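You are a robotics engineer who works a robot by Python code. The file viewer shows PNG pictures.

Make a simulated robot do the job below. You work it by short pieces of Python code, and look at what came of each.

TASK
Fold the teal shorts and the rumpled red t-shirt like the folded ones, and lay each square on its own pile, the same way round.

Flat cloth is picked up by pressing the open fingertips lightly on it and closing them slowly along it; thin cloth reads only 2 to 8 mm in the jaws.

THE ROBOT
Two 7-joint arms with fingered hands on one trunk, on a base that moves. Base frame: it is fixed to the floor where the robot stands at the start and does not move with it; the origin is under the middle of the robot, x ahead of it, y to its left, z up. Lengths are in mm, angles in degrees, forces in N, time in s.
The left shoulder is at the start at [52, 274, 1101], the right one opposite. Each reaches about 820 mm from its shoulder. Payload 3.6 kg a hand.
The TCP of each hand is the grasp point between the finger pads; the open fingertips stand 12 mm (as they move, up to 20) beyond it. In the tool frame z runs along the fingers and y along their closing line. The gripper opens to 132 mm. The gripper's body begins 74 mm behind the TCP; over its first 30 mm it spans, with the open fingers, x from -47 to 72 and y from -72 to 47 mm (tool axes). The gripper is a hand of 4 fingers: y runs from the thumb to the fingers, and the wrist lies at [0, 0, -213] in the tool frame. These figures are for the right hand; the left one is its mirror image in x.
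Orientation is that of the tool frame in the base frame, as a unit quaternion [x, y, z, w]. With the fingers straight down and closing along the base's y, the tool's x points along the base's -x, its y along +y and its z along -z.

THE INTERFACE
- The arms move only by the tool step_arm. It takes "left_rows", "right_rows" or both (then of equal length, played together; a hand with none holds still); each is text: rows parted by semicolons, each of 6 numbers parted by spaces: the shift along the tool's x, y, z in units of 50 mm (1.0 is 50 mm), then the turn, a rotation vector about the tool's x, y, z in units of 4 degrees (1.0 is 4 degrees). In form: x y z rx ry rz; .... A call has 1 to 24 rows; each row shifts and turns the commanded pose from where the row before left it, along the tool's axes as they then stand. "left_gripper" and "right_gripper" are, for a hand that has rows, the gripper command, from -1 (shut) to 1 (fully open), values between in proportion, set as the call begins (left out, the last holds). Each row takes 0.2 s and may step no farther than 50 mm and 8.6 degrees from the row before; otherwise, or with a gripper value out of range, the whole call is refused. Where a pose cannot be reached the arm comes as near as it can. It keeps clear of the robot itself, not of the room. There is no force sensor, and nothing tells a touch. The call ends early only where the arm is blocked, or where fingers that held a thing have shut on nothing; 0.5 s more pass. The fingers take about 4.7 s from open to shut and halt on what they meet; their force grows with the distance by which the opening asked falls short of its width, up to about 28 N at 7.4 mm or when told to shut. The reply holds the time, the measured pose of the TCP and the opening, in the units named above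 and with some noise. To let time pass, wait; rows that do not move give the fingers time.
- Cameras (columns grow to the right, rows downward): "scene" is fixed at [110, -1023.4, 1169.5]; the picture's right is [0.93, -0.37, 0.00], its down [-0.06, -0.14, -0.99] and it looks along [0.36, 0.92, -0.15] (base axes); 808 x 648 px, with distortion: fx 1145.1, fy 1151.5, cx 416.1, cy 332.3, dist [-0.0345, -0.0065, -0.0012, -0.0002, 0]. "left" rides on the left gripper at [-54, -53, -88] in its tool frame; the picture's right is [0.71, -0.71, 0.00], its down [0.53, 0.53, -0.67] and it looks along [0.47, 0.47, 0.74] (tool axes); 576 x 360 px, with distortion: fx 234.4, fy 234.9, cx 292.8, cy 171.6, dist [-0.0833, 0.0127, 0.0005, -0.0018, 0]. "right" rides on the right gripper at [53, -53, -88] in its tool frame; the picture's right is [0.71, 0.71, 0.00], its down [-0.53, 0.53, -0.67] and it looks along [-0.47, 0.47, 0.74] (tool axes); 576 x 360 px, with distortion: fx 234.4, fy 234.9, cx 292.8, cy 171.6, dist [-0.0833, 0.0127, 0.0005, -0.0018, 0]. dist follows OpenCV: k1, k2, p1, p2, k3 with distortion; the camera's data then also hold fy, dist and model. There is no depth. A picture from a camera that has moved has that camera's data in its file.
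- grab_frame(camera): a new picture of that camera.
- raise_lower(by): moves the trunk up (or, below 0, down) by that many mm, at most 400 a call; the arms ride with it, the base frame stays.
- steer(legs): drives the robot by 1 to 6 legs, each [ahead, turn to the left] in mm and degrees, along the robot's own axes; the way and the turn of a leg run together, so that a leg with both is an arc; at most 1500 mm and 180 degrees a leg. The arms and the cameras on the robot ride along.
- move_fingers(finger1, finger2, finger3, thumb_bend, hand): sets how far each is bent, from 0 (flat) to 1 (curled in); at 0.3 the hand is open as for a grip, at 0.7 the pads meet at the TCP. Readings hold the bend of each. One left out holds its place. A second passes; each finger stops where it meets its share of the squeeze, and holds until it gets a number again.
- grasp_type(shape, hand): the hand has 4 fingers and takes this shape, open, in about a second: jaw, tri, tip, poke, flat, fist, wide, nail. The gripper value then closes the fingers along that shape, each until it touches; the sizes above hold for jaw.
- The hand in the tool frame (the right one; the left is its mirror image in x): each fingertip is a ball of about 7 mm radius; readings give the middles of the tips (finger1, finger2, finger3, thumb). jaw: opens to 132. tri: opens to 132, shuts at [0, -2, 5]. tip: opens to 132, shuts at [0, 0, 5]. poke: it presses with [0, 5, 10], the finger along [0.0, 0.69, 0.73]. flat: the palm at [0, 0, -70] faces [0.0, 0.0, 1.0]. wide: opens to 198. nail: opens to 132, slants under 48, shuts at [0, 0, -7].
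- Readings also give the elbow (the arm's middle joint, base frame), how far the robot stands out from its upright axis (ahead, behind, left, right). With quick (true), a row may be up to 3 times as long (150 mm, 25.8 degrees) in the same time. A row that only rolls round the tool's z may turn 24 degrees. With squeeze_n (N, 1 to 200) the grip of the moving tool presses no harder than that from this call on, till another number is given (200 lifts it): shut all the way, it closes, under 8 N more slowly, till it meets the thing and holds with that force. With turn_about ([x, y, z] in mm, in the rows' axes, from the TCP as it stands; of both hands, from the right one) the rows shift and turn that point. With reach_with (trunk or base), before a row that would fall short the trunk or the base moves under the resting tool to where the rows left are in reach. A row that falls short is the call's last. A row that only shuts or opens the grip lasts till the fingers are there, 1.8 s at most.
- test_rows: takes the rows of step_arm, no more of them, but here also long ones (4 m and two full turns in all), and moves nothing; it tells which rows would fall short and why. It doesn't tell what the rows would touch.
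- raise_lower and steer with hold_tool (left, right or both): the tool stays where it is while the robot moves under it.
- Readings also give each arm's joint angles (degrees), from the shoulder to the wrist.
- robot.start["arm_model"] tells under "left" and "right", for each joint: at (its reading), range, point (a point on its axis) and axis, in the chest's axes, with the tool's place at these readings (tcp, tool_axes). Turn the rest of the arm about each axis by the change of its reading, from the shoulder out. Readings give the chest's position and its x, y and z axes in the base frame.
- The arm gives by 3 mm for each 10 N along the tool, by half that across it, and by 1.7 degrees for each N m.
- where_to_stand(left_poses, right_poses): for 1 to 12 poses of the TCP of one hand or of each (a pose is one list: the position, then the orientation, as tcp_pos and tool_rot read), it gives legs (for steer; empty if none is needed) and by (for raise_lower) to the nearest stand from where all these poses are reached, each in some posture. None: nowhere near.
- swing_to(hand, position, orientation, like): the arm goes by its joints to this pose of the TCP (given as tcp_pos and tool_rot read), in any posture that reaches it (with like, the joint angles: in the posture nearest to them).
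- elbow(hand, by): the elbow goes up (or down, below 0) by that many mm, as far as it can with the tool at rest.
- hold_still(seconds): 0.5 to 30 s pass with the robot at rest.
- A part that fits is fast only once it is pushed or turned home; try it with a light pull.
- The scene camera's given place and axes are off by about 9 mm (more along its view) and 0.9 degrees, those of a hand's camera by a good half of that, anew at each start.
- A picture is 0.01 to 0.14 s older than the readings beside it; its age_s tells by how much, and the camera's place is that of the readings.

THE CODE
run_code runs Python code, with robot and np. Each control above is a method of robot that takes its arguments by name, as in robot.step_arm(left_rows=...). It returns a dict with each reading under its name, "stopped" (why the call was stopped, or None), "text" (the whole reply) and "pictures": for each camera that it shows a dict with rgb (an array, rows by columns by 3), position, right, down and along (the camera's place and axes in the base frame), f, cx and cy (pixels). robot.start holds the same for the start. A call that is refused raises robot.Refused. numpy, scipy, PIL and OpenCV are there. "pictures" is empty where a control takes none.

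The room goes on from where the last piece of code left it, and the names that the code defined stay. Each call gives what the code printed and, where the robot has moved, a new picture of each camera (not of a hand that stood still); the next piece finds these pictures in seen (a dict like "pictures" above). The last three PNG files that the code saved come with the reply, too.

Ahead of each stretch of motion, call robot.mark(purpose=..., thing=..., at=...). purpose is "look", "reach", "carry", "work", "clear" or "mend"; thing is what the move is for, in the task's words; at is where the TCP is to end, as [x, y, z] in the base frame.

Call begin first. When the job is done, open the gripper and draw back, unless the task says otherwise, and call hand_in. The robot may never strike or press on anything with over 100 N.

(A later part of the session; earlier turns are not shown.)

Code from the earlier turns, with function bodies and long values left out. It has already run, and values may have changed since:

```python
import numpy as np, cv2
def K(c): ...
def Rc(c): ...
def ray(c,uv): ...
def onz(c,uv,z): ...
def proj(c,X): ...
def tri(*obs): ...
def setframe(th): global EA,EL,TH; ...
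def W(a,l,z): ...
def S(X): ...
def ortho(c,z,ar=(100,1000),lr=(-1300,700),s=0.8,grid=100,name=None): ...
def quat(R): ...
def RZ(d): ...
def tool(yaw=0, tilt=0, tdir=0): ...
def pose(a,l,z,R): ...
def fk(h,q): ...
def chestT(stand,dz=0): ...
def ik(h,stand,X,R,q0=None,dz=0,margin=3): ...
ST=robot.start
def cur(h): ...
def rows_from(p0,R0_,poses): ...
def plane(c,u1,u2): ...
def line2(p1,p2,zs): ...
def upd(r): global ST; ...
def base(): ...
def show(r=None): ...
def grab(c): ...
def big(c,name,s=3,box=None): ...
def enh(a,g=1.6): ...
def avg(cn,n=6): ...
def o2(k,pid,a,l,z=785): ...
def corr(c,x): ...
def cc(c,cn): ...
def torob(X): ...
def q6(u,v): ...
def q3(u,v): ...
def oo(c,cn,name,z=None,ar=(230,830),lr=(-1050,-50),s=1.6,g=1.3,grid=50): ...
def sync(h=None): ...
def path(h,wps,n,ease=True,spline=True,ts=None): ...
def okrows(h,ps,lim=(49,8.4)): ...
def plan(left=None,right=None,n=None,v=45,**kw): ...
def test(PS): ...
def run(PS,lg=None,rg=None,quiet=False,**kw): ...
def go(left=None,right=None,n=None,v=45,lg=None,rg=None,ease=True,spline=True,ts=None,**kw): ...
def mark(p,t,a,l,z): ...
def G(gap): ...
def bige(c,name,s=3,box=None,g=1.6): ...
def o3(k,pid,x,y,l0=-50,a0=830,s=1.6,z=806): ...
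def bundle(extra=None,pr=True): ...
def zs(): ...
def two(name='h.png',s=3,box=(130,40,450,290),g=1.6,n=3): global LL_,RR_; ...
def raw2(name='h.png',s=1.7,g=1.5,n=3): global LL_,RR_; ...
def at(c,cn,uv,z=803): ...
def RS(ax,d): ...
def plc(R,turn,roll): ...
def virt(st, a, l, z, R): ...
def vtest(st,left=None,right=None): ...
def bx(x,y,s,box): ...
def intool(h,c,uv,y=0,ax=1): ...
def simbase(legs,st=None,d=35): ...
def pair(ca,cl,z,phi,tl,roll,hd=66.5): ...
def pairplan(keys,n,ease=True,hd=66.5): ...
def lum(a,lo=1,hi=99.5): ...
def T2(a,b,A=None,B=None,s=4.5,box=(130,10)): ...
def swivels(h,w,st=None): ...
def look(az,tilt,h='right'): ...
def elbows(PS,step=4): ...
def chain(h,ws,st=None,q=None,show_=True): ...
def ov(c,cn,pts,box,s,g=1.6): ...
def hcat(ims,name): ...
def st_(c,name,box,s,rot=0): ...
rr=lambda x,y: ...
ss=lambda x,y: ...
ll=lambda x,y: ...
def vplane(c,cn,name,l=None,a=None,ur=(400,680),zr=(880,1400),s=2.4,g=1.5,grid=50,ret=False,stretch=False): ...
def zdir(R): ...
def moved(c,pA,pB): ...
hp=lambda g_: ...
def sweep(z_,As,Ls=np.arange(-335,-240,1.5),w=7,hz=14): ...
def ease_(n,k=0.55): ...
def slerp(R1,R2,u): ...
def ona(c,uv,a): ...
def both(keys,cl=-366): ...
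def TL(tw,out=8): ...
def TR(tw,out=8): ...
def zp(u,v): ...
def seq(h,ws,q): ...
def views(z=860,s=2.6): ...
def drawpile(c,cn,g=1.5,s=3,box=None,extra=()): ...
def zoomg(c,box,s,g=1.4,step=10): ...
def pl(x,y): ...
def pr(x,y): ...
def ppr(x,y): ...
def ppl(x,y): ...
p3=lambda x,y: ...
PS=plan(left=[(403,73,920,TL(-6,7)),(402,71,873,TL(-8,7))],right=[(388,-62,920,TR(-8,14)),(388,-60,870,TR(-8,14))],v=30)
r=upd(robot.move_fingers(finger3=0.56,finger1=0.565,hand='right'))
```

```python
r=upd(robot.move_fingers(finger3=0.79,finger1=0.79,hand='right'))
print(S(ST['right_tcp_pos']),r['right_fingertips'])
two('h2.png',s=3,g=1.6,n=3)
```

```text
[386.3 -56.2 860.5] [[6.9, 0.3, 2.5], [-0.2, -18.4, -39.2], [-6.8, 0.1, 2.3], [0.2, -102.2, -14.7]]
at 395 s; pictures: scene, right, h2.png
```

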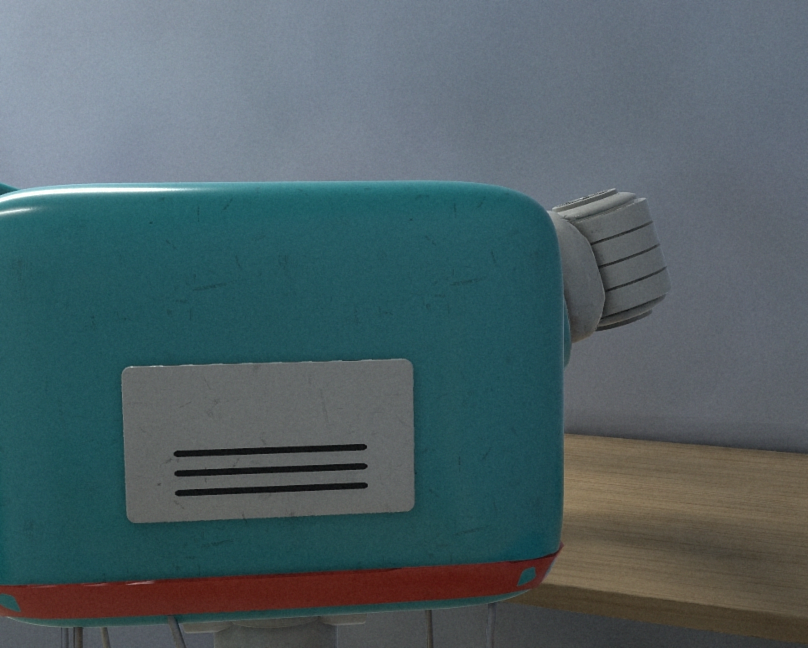

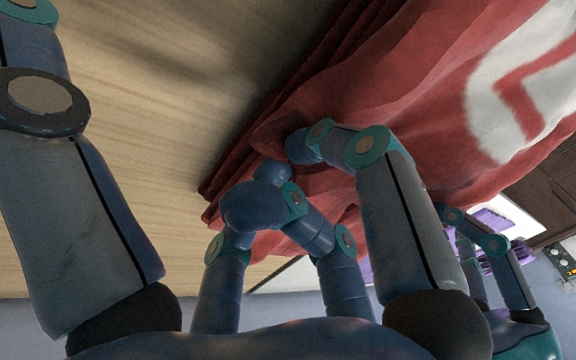

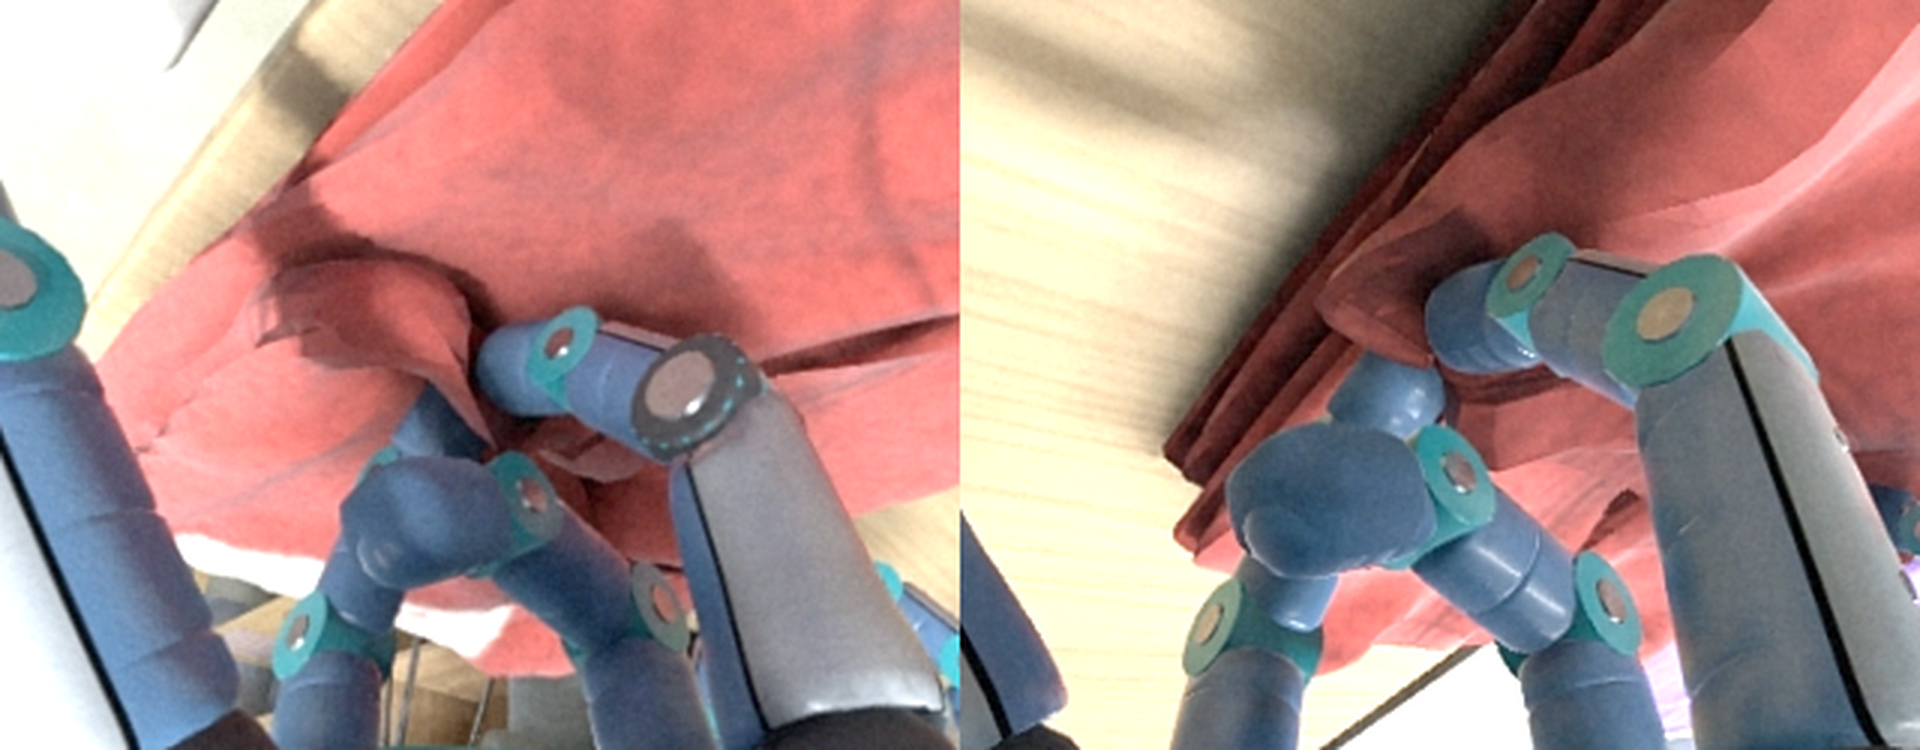

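```python
mark('mend','red t-shirt',470,20,895)
PS=plan(left=[(410,72,905,TL(-7,7)),(440,74,915,TL(-5,7)),(468,76,895,TL(-2,7))],right=[(397,-54,900,RZ(-8)@TR(-3,14)),(436,-45,915,RZ(-4)@TR(-3,13)),(470,-37,895,TR(-2,13))],n=9,v=30)
r=test(PS)
if 'every row' in r['text']:
    run(PS)
    views(868)
```

```text
9 every row is in reach
left fingertips at the last pose, as now bent (base frame): [[188.0, 463.0, 895.0], [255.0, 386.0, 892.0], [247.0, 410.0, 931.0], [264.0, 396.0, 891.0]]
right fingertips at the last pose, as now bent (base frame): [[342.0, 315.0, 894.0], [367.0, 303.0, 929.0], [351.0, 325.0, 893.0], [422.0, 250.0, 887.0]]
t 397.1 stopped None base [  69.5 -349.3   29.9] chest [303.6, -173.6, 1073.6]
left [467.8  76.  894.4] z [-0.03, -0.12, -0.99] y [-1.0, 0.0, 0.03] gap 86.0 bend [0.0, 0.69, 1.0, 0.73] q [100.3, 41.9, -95.2, 68.0, -63.5, 78.9, 11.7] elb [ 191.4  137.7 1156.1]
right [470.1 -37.1 895.3] z [-0.04, 0.22, -0.97] y [0.01, 0.97, 0.22] gap 88.3 bend [0.71, 1.0, 0.71, 0.17] q [91.9, 15.9, -67.3, 69.3, 85.8, -81.4, 10.8] elb [ 501.5 -372.3 1084. ]
left cmd [468.  76. 895.] tips [[-100.2, -0.7, -13.3], [0.4, 10.8, 2.6], [-17.2, 0.6, -39.3], [-0.4, -2.9, 3.6]]
right cmd [470. -37. 895.] tips [[6.9, 0.3, 2.5], [-0.2, -18.4, -39.2], [-6.8, 0.1, 2.3], [0.2, -102.2, -14.7]]
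at 398 s; pictures: scene, right, left, h.png, h2.png
```

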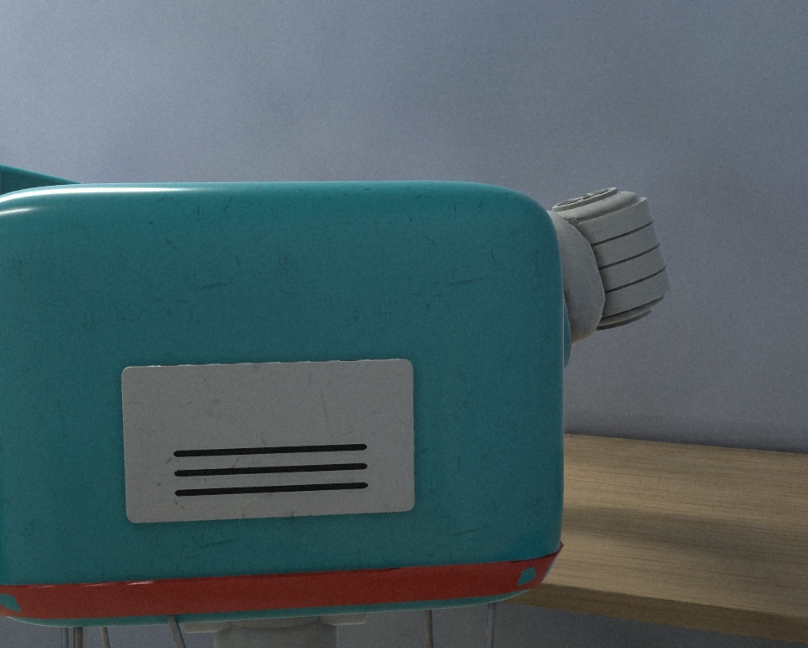

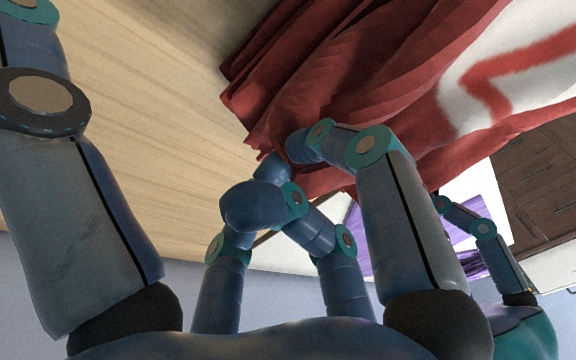

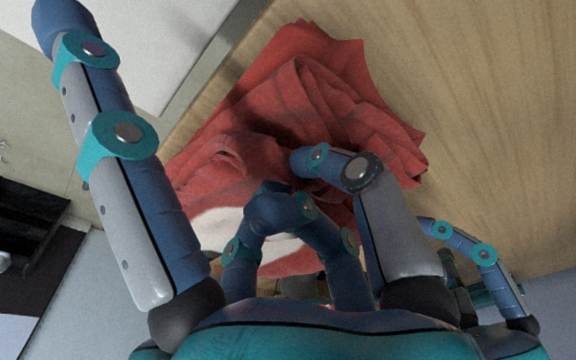

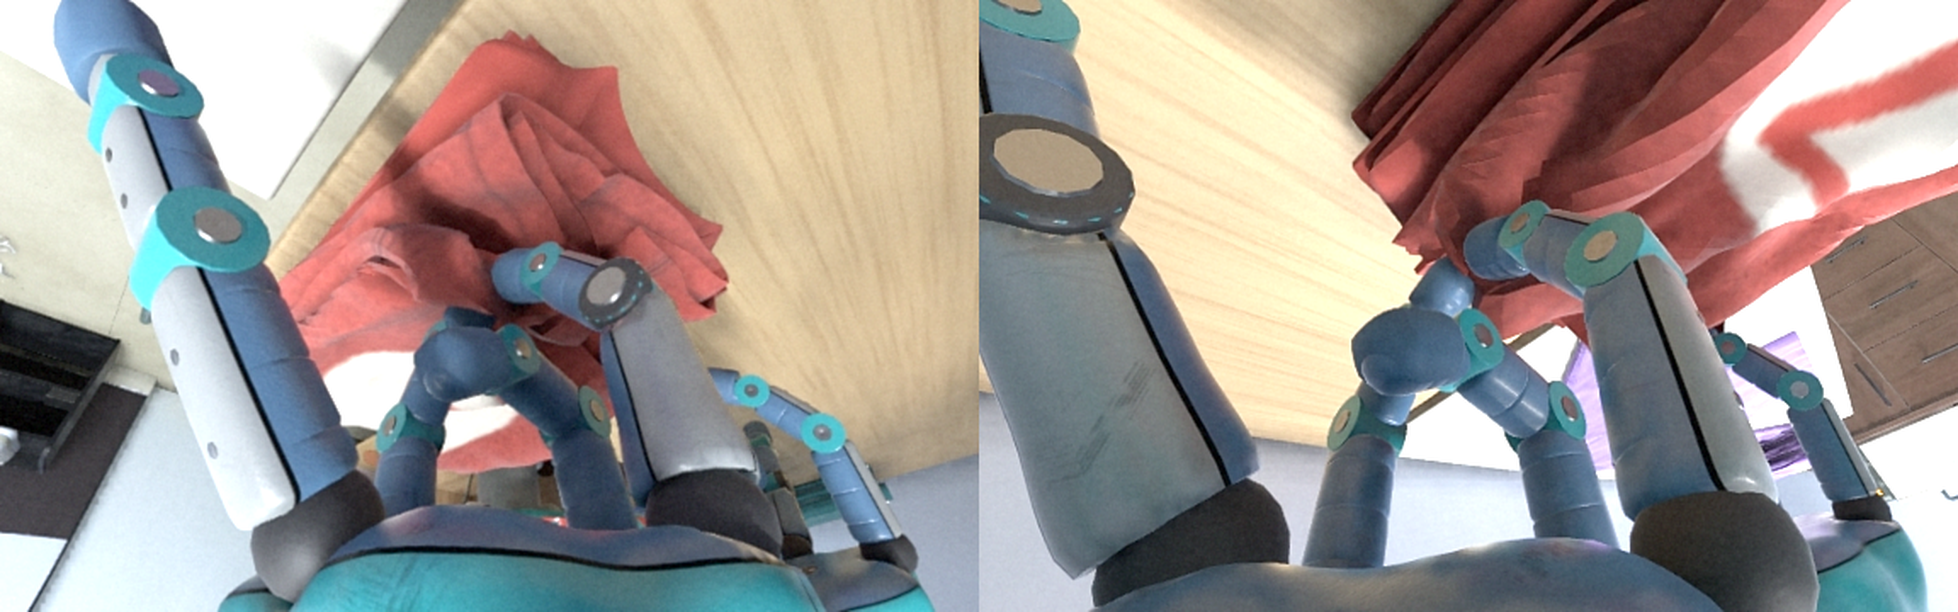

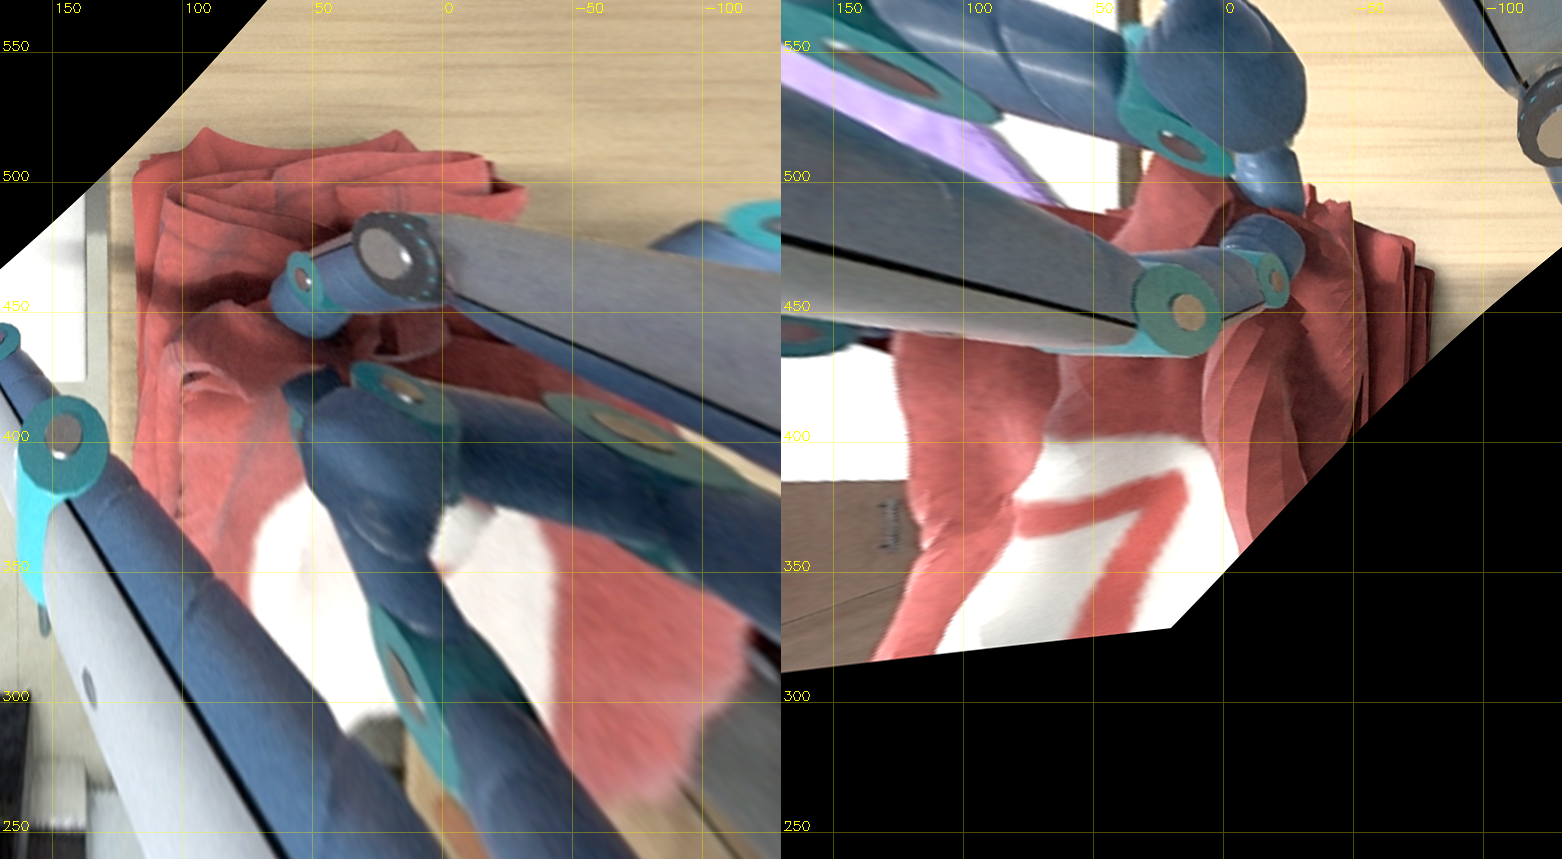

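```python
mark('mend','red t-shirt',482,20,877)
PS=plan(left=[(485,78,877,TL(0,7))],right=[(480,-38,876,TR(0,13))],n=3)
r=test(PS)
if 'every row' in r['text']:
    run(PS,quiet=True)
    mark('clear','red t-shirt',482,20,877)
    r=upd(robot.move_fingers(thumb_bend=0.55,finger2=0.66,hand='left'))
    r=upd(robot.move_fingers(finger3=0.55,finger1=0.68,hand='right'))
    views(862)
```

```text
3 every row is in reach
left fingertips at the last pose, as now bent (base frame): [[198.0, 476.0, 877.0], [265.0, 400.0, 873.0], [256.0, 423.0, 913.0], [275.0, 410.0, 873.0]]
right fingertips at the last pose, as now bent (base frame): [[349.0, 321.0, 875.0], [374.0, 308.0, 911.0], [359.0, 332.0, 875.0], [430.0, 256.0, 868.0]]
at 401 s; pictures: scene, right, left, h.png, h2.png
```

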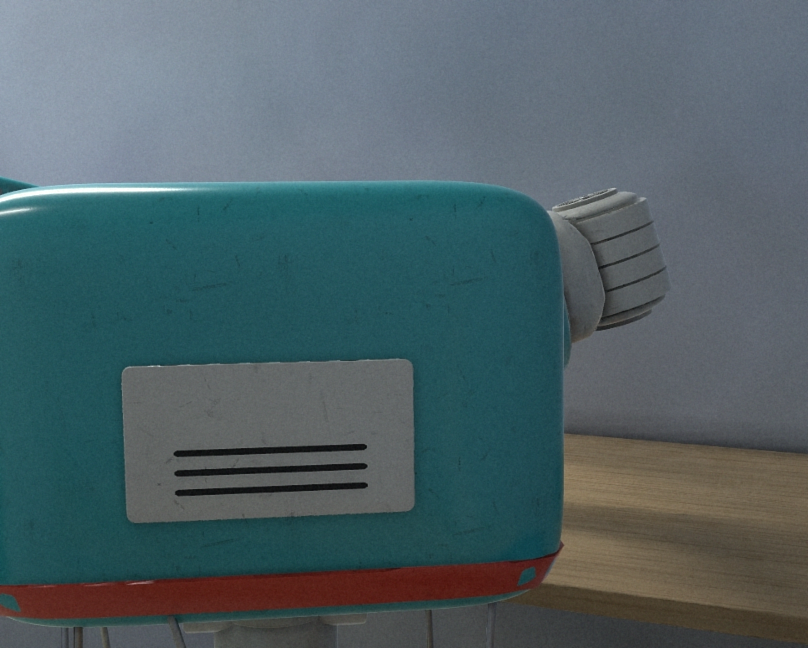

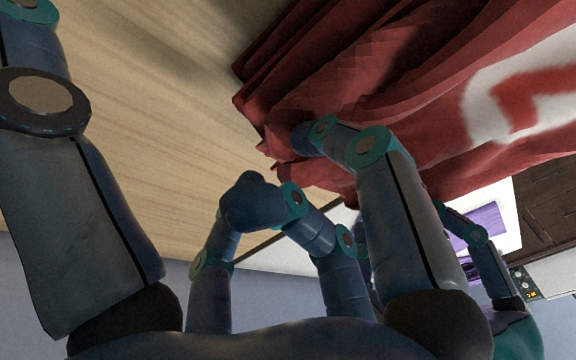

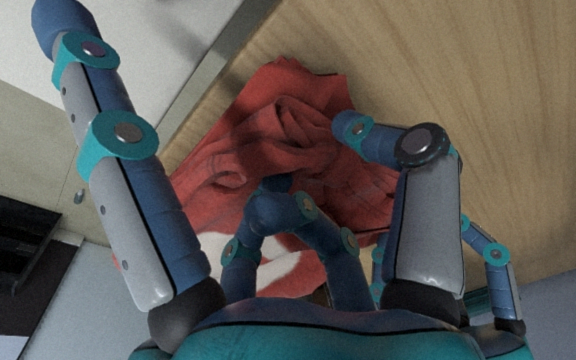

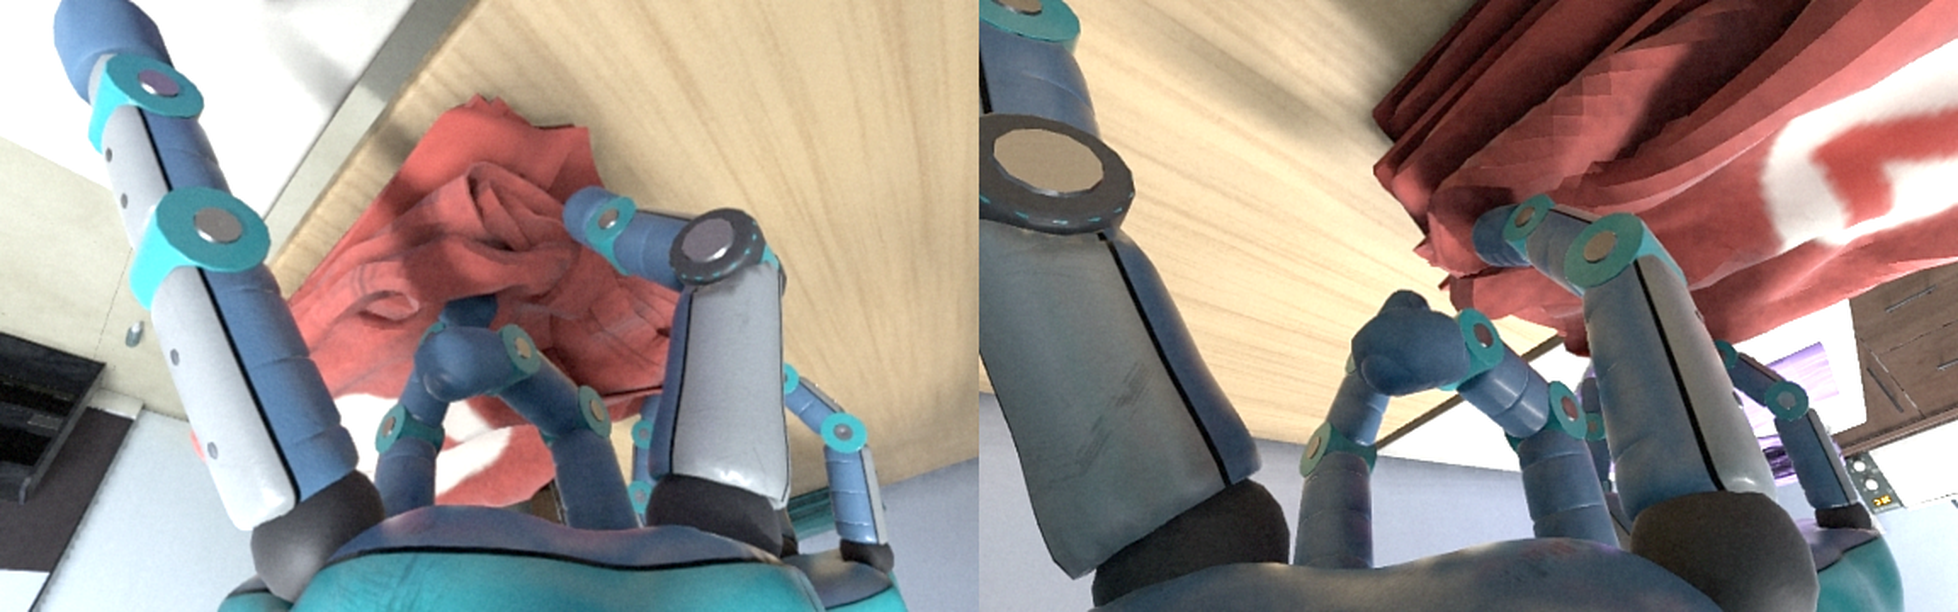

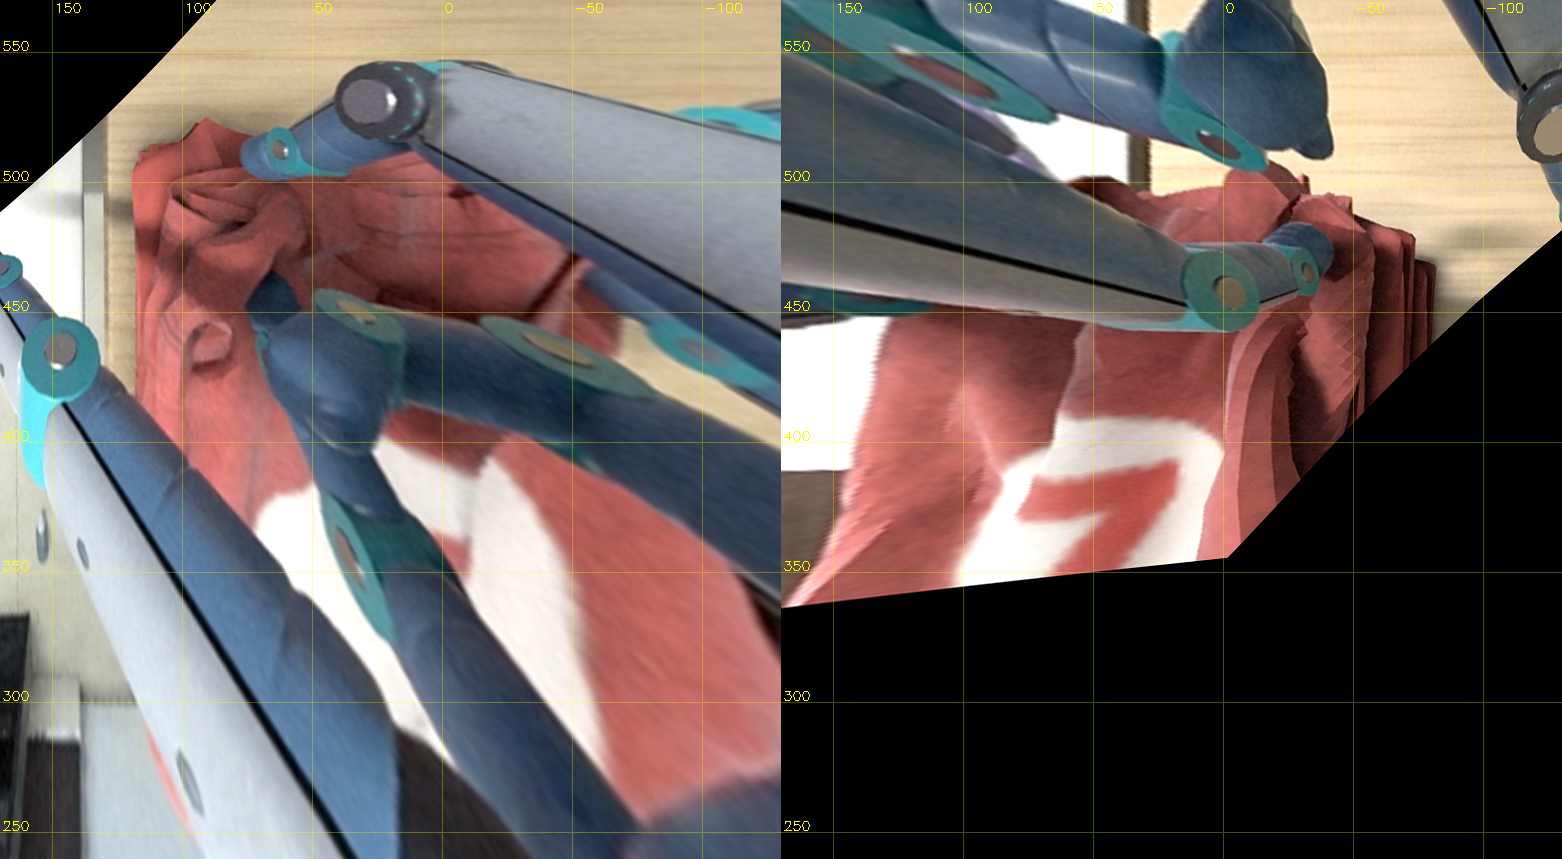

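```python
mark('clear','red t-shirt',430,10,1015)
PS=plan(left=[(499,80,881,TL(0,7)),(505,85,925,TL(2,7)),(470,115,1020,TL(6,7))],right=[(492,-40,880,TR(0,13)),(496,-44,925,TR(0,13)),(385,-95,1015,TR(-3,14))],n=11,v=32,ts=[.2,.45,1])
r=test(PS)
if 'every row' in r['text']:
    run(PS)
    views(868)
```

```text
11 every row is in reach
left fingertips at the last pose, as now bent (base frame): [[161.0, 490.0, 1020.0], [227.0, 412.0, 1013.0], [216.0, 434.0, 1055.0], [257.0, 445.0, 1017.0]]
right fingertips at the last pose, as now bent (base frame): [[324.0, 211.0, 1011.0], [353.0, 201.0, 1049.0], [350.0, 239.0, 1009.0], [407.0, 148.0, 1005.0]]
t 404.0 stopped None base [  69.5 -349.3   29.9] chest [303.6, -174.4, 1078.6]
left [ 469.   114.7 1018.7] z [0.1, -0.12, -0.99] y [-0.99, 0.0, -0.1] gap 91.0 bend [0.0, 0.66, 1.0, 0.55] q [107.8, 49.5, -90.2, 65.7, -61.6, 85.1, 6.6] elb [ 157.9  148.9 1210.8]
right [ 385.   -95.2 1015.7] z [-0.05, 0.24, -0.97] y [0.01, 0.97, 0.24] gap 89.2 bend [0.68, 1.0, 0.55, 0.17] q [99.5, 24.0, -58.7, 93.3, 93.7, -90.8, 31.3] elb [ 514.6 -400.  1149. ]
left cmd [ 470.  115. 1020.] tips [[-100.2, -0.7, -13.3], [0.3, 13.3, 5.0], [-17.2, 0.6, -39.3], [-0.3, -31.1, 5.0]]
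right cmd [ 385.  -95. 1015.] tips [[9.0, -0.4, 4.6], [-0.2, -18.4, -39.2], [-30.9, -0.3, 5.5], [0.2, -102.2, -14.7]]
at 404 s; pictures: scene, right, left, h.png, h2.png
```

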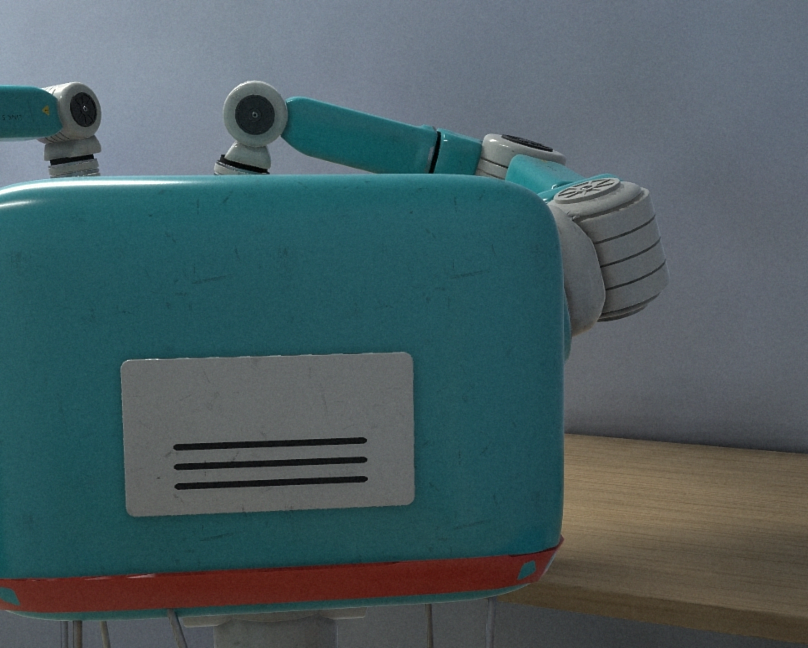

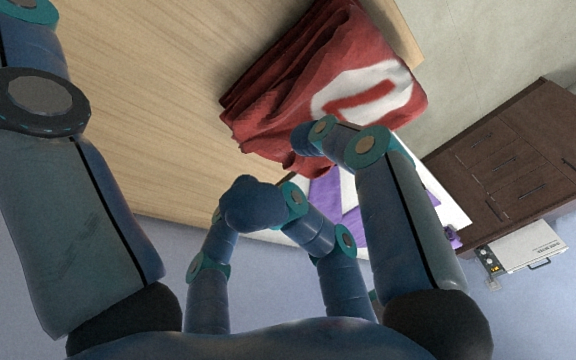

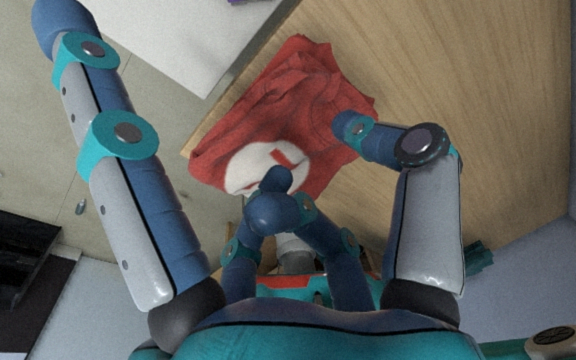

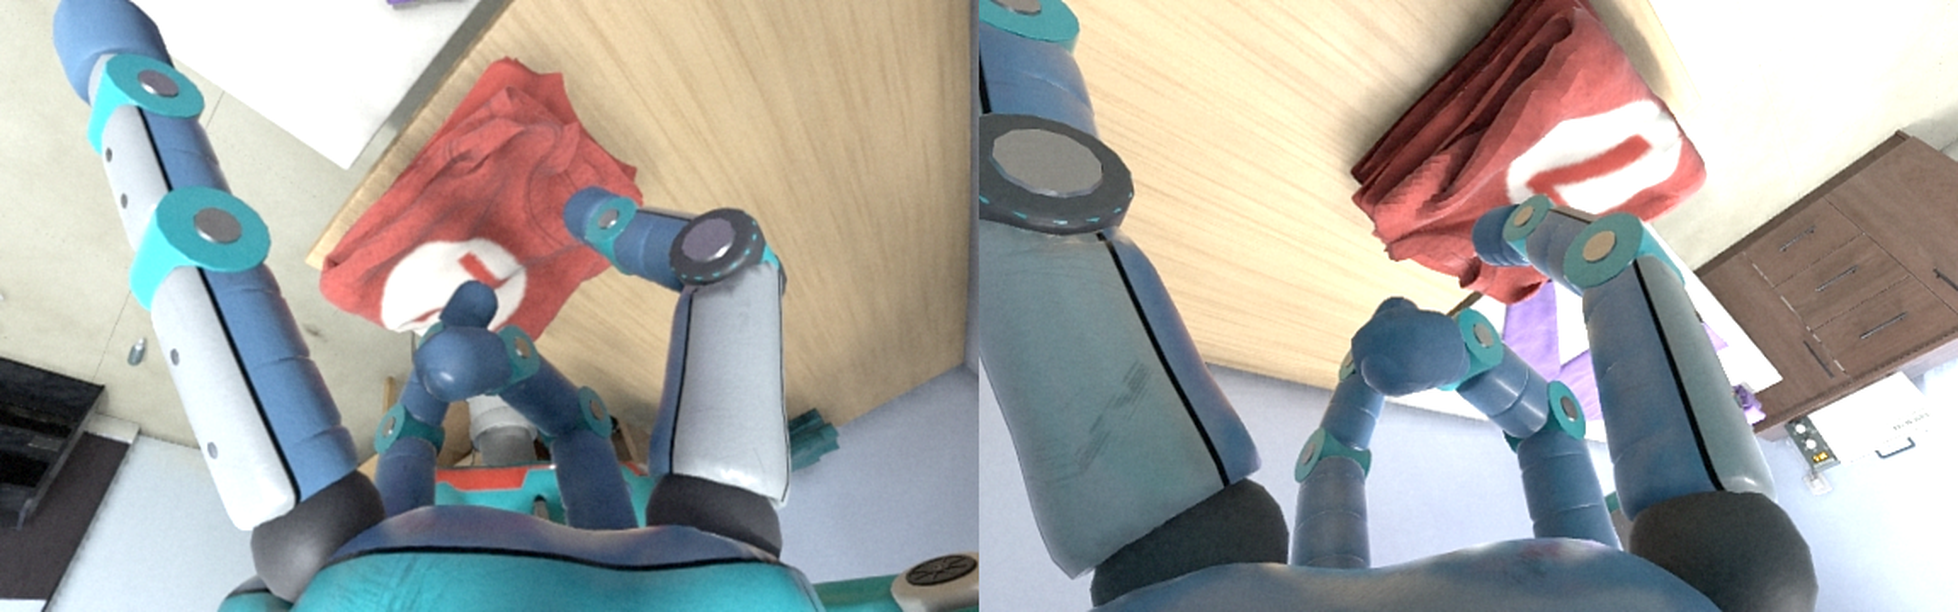

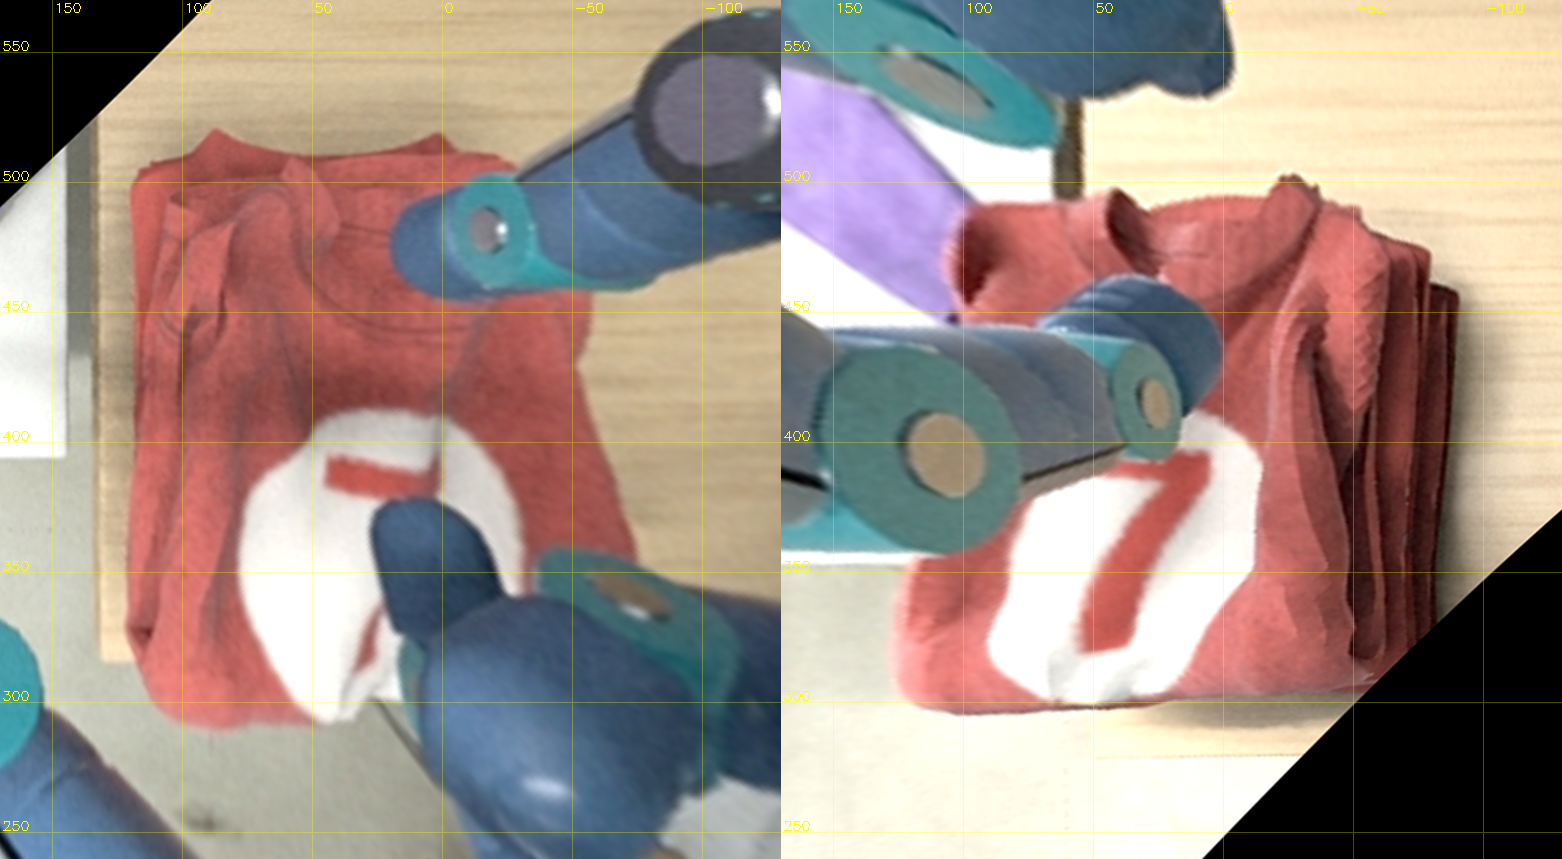

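```python
LL_=avg('left',8);RR_=avg('right',8)
L3,R3=LL_,RR_
zoomg(LL_,(170,0,420,215),6,g=1.5).save('h1.png');zoomg(RR_,(190,0,440,200),6,g=1.5).save('h2.png')
print(np.round(S(LL_['position'])),np.round(S(RR_['position'])))
```

```text
[ 513.  179. 1103.] [ 335. -169. 1090.]
at 404 s; pictures: h1.png, h2.png
```

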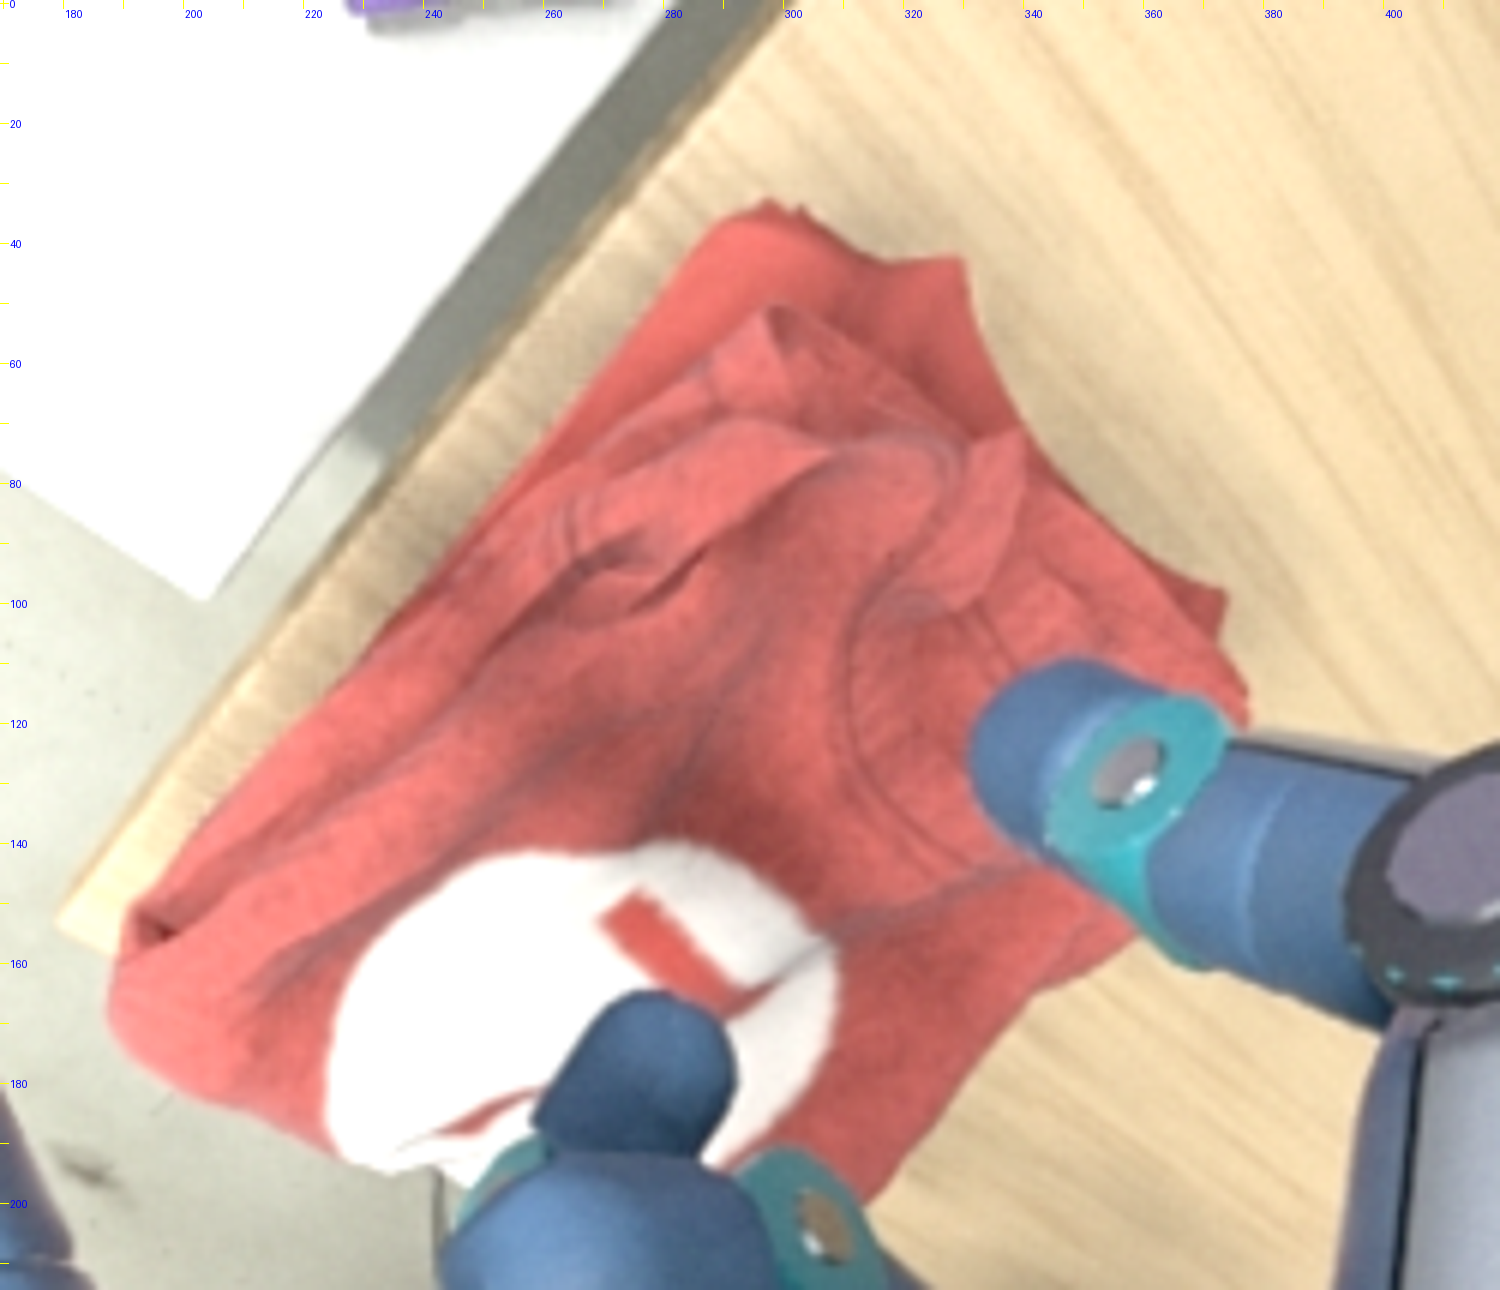

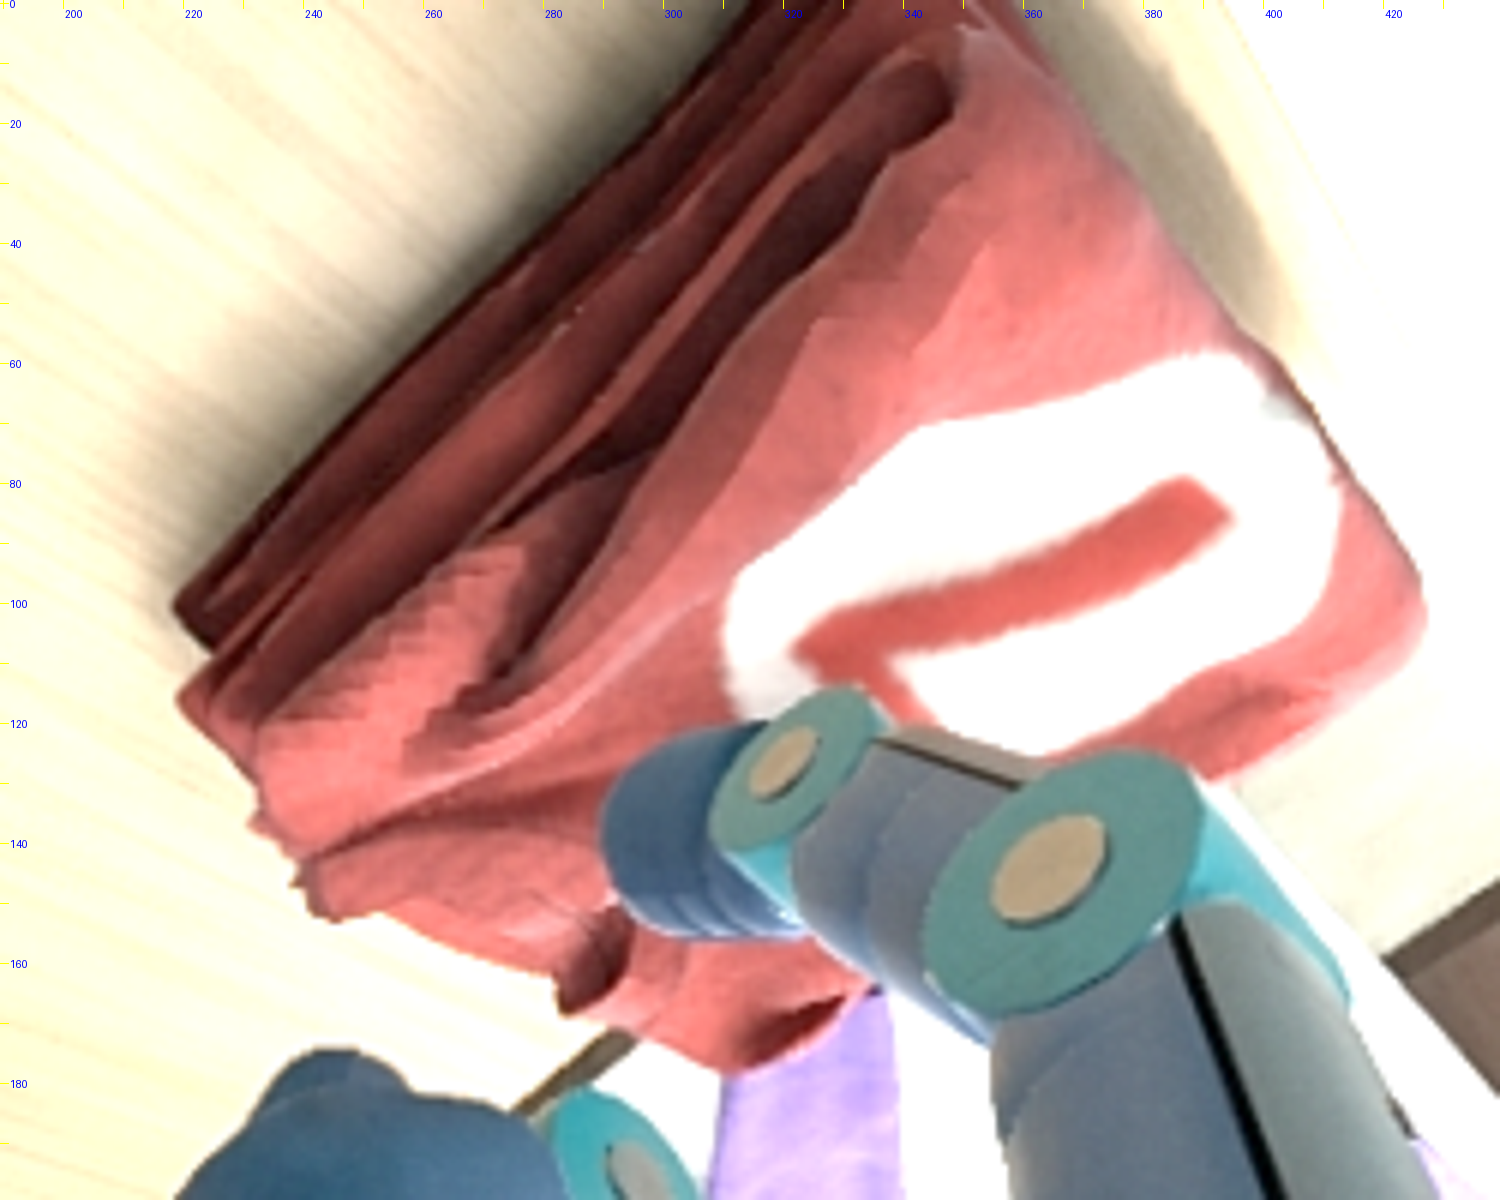

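```python
pairs=dict(collarL=((1022,428),(562,1012)),sevenCorner=((778,982),(790,650)),sevenBottomL=((430,1135),(1235,518)),discL=((325,1105),(1310,620)),discTopR=((832,945),(722,660)),foldLcorner=((110,1020),(1425,630)),shoulderLtip=((830,455),(745,1075)),discR=((835,1010),(738,578)),foldmid=((390,1172),(1335,470)))
for k,(a,b) in pairs.items():
    X,e=tri((cc(LL_,'left'),pl(*a)),(cc(RR_,'right'),pr(*b)));print(k,S(X),e)
for k,p in dict(foldRlow=(940,30),foldRtop=(975,40),edgeR1=(880,180),edgeR2=(700,390),edgeR3=(520,545),shR=(260,725),pileFRtop=(178,697),pileFRbot=(175,605)).items():
    print(k,[at(RR_,'right',pr(*p),z).round().tolist() for z in (803,830,850,865,880)])
for k,p in dict(edgeR_a=(865,1195),edgeR_b=(1035,995),edgeR_c=(1135,940),edgeL=(240,765),foldLlow=(130,905),pileCollarL=(962,258),pileCollarR=(1227,592)).items():
    print(k,[at(LL_,'left',pl(*p),z).round().tolist() for z in (835,850,865,880,890)])
```

```text
collarL [508.5  52.2 854.3] [2.2, 2.2]
sevenCorner [395.7   3.5 870.5] [0.5, 0.5]
sevenBottomL [320.3  42.2 880.1] [0.1, 0.1]
discL [320.3  69.7 887. ] [0.4, 0.4]
discTopR [407.7  -2.1 865.3] [1.3, 1.3]
foldLcorner [301.6 111.9 872.3] [1.2, 1.2]
shoulderLtip [483.2  85.7 878.8] [2.4, 2.4]
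discR [394.4 -15.3 867.2] [2.6, 2.6]
foldmid [304.5  44.1 882.8] [2.5, 2.5]
foldRlow [[305.0, -28.0, 803.0], [308.0, -41.0, 830.0], [311.0, -51.0, 850.0], [313.0, -58.0, 865.0], [315.0, -65.0, 880.0]]
foldRtop [[301.0, -22.0, 803.0], [305.0, -35.0, 830.0], [308.0, -45.0, 850.0], [310.0, -53.0, 865.0], [312.0, -60.0, 880.0]]
edgeR1 [[329.0, -15.0, 803.0], [330.0, -30.0, 830.0], [331.0, -40.0, 850.0], [332.0, -48.0, 865.0], [333.0, -56.0, 880.0]]
edgeR2 [[382.0, -12.0, 803.0], [378.0, -26.0, 830.0], [375.0, -37.0, 850.0], [373.0, -45.0, 865.0], [371.0, -53.0, 880.0]]
edgeR3 [[433.0, -17.0, 803.0], [425.0, -31.0, 830.0], [418.0, -41.0, 850.0], [413.0, -49.0, 865.0], [408.0, -57.0, 880.0]]
shR [[507.0, -35.0, 803.0], [491.0, -47.0, 830.0], [480.0, -56.0, 850.0], [471.0, -63.0, 865.0], [462.0, -70.0, 880.0]]
pileFRtop [[512.0, -54.0, 803.0], [495.0, -65.0, 830.0], [483.0, -72.0, 850.0], [474.0, -78.0, 865.0], [465.0, -84.0, 880.0]]
pileFRbot [[491.0, -68.0, 803.0], [477.0, -77.0, 830.0], [466.0, -84.0, 850.0], [458.0, -89.0, 865.0], [450.0, -94.0, 880.0]]
edgeR_a [[336.0, -106.0, 835.0], [346.0, -90.0, 850.0], [355.0, -74.0, 865.0], [365.0, -58.0, 880.0], [371.0, -48.0, 890.0]]
edgeR_b [[419.0, -84.0, 835.0], [424.0, -69.0, 850.0], [429.0, -54.0, 865.0], [434.0, -40.0, 880.0], [438.0, -30.0, 890.0]]
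edgeR_c [[449.0, -91.0, 835.0], [452.0, -76.0, 850.0], [455.0, -61.0, 865.0], [459.0, -46.0, 880.0], [461.0, -35.0, 890.0]]
edgeL [[350.0, 115.0, 835.0], [359.0, 118.0, 850.0], [368.0, 122.0, 865.0], [377.0, 125.0, 880.0], [383.0, 128.0, 890.0]]
foldLlow [[304.0, 114.0, 835.0], [315.0, 118.0, 850.0], [327.0, 121.0, 865.0], [338.0, 125.0, 880.0], [346.0, 128.0, 890.0]]
pileCollarL [[522.0, 74.0, 835.0], [521.0, 80.0, 850.0], [521.0, 86.0, 865.0], [520.0, 92.0, 880.0], [520.0, 96.0, 890.0]]
pileCollarR [[520.0, -23.0, 835.0], [520.0, -12.0, 850.0], [519.0, -0.0, 865.0], [519.0, 11.0, 880.0], [518.0, 18.0, 890.0]]
at 404 s; pictures: none, as the robot has not moved
```

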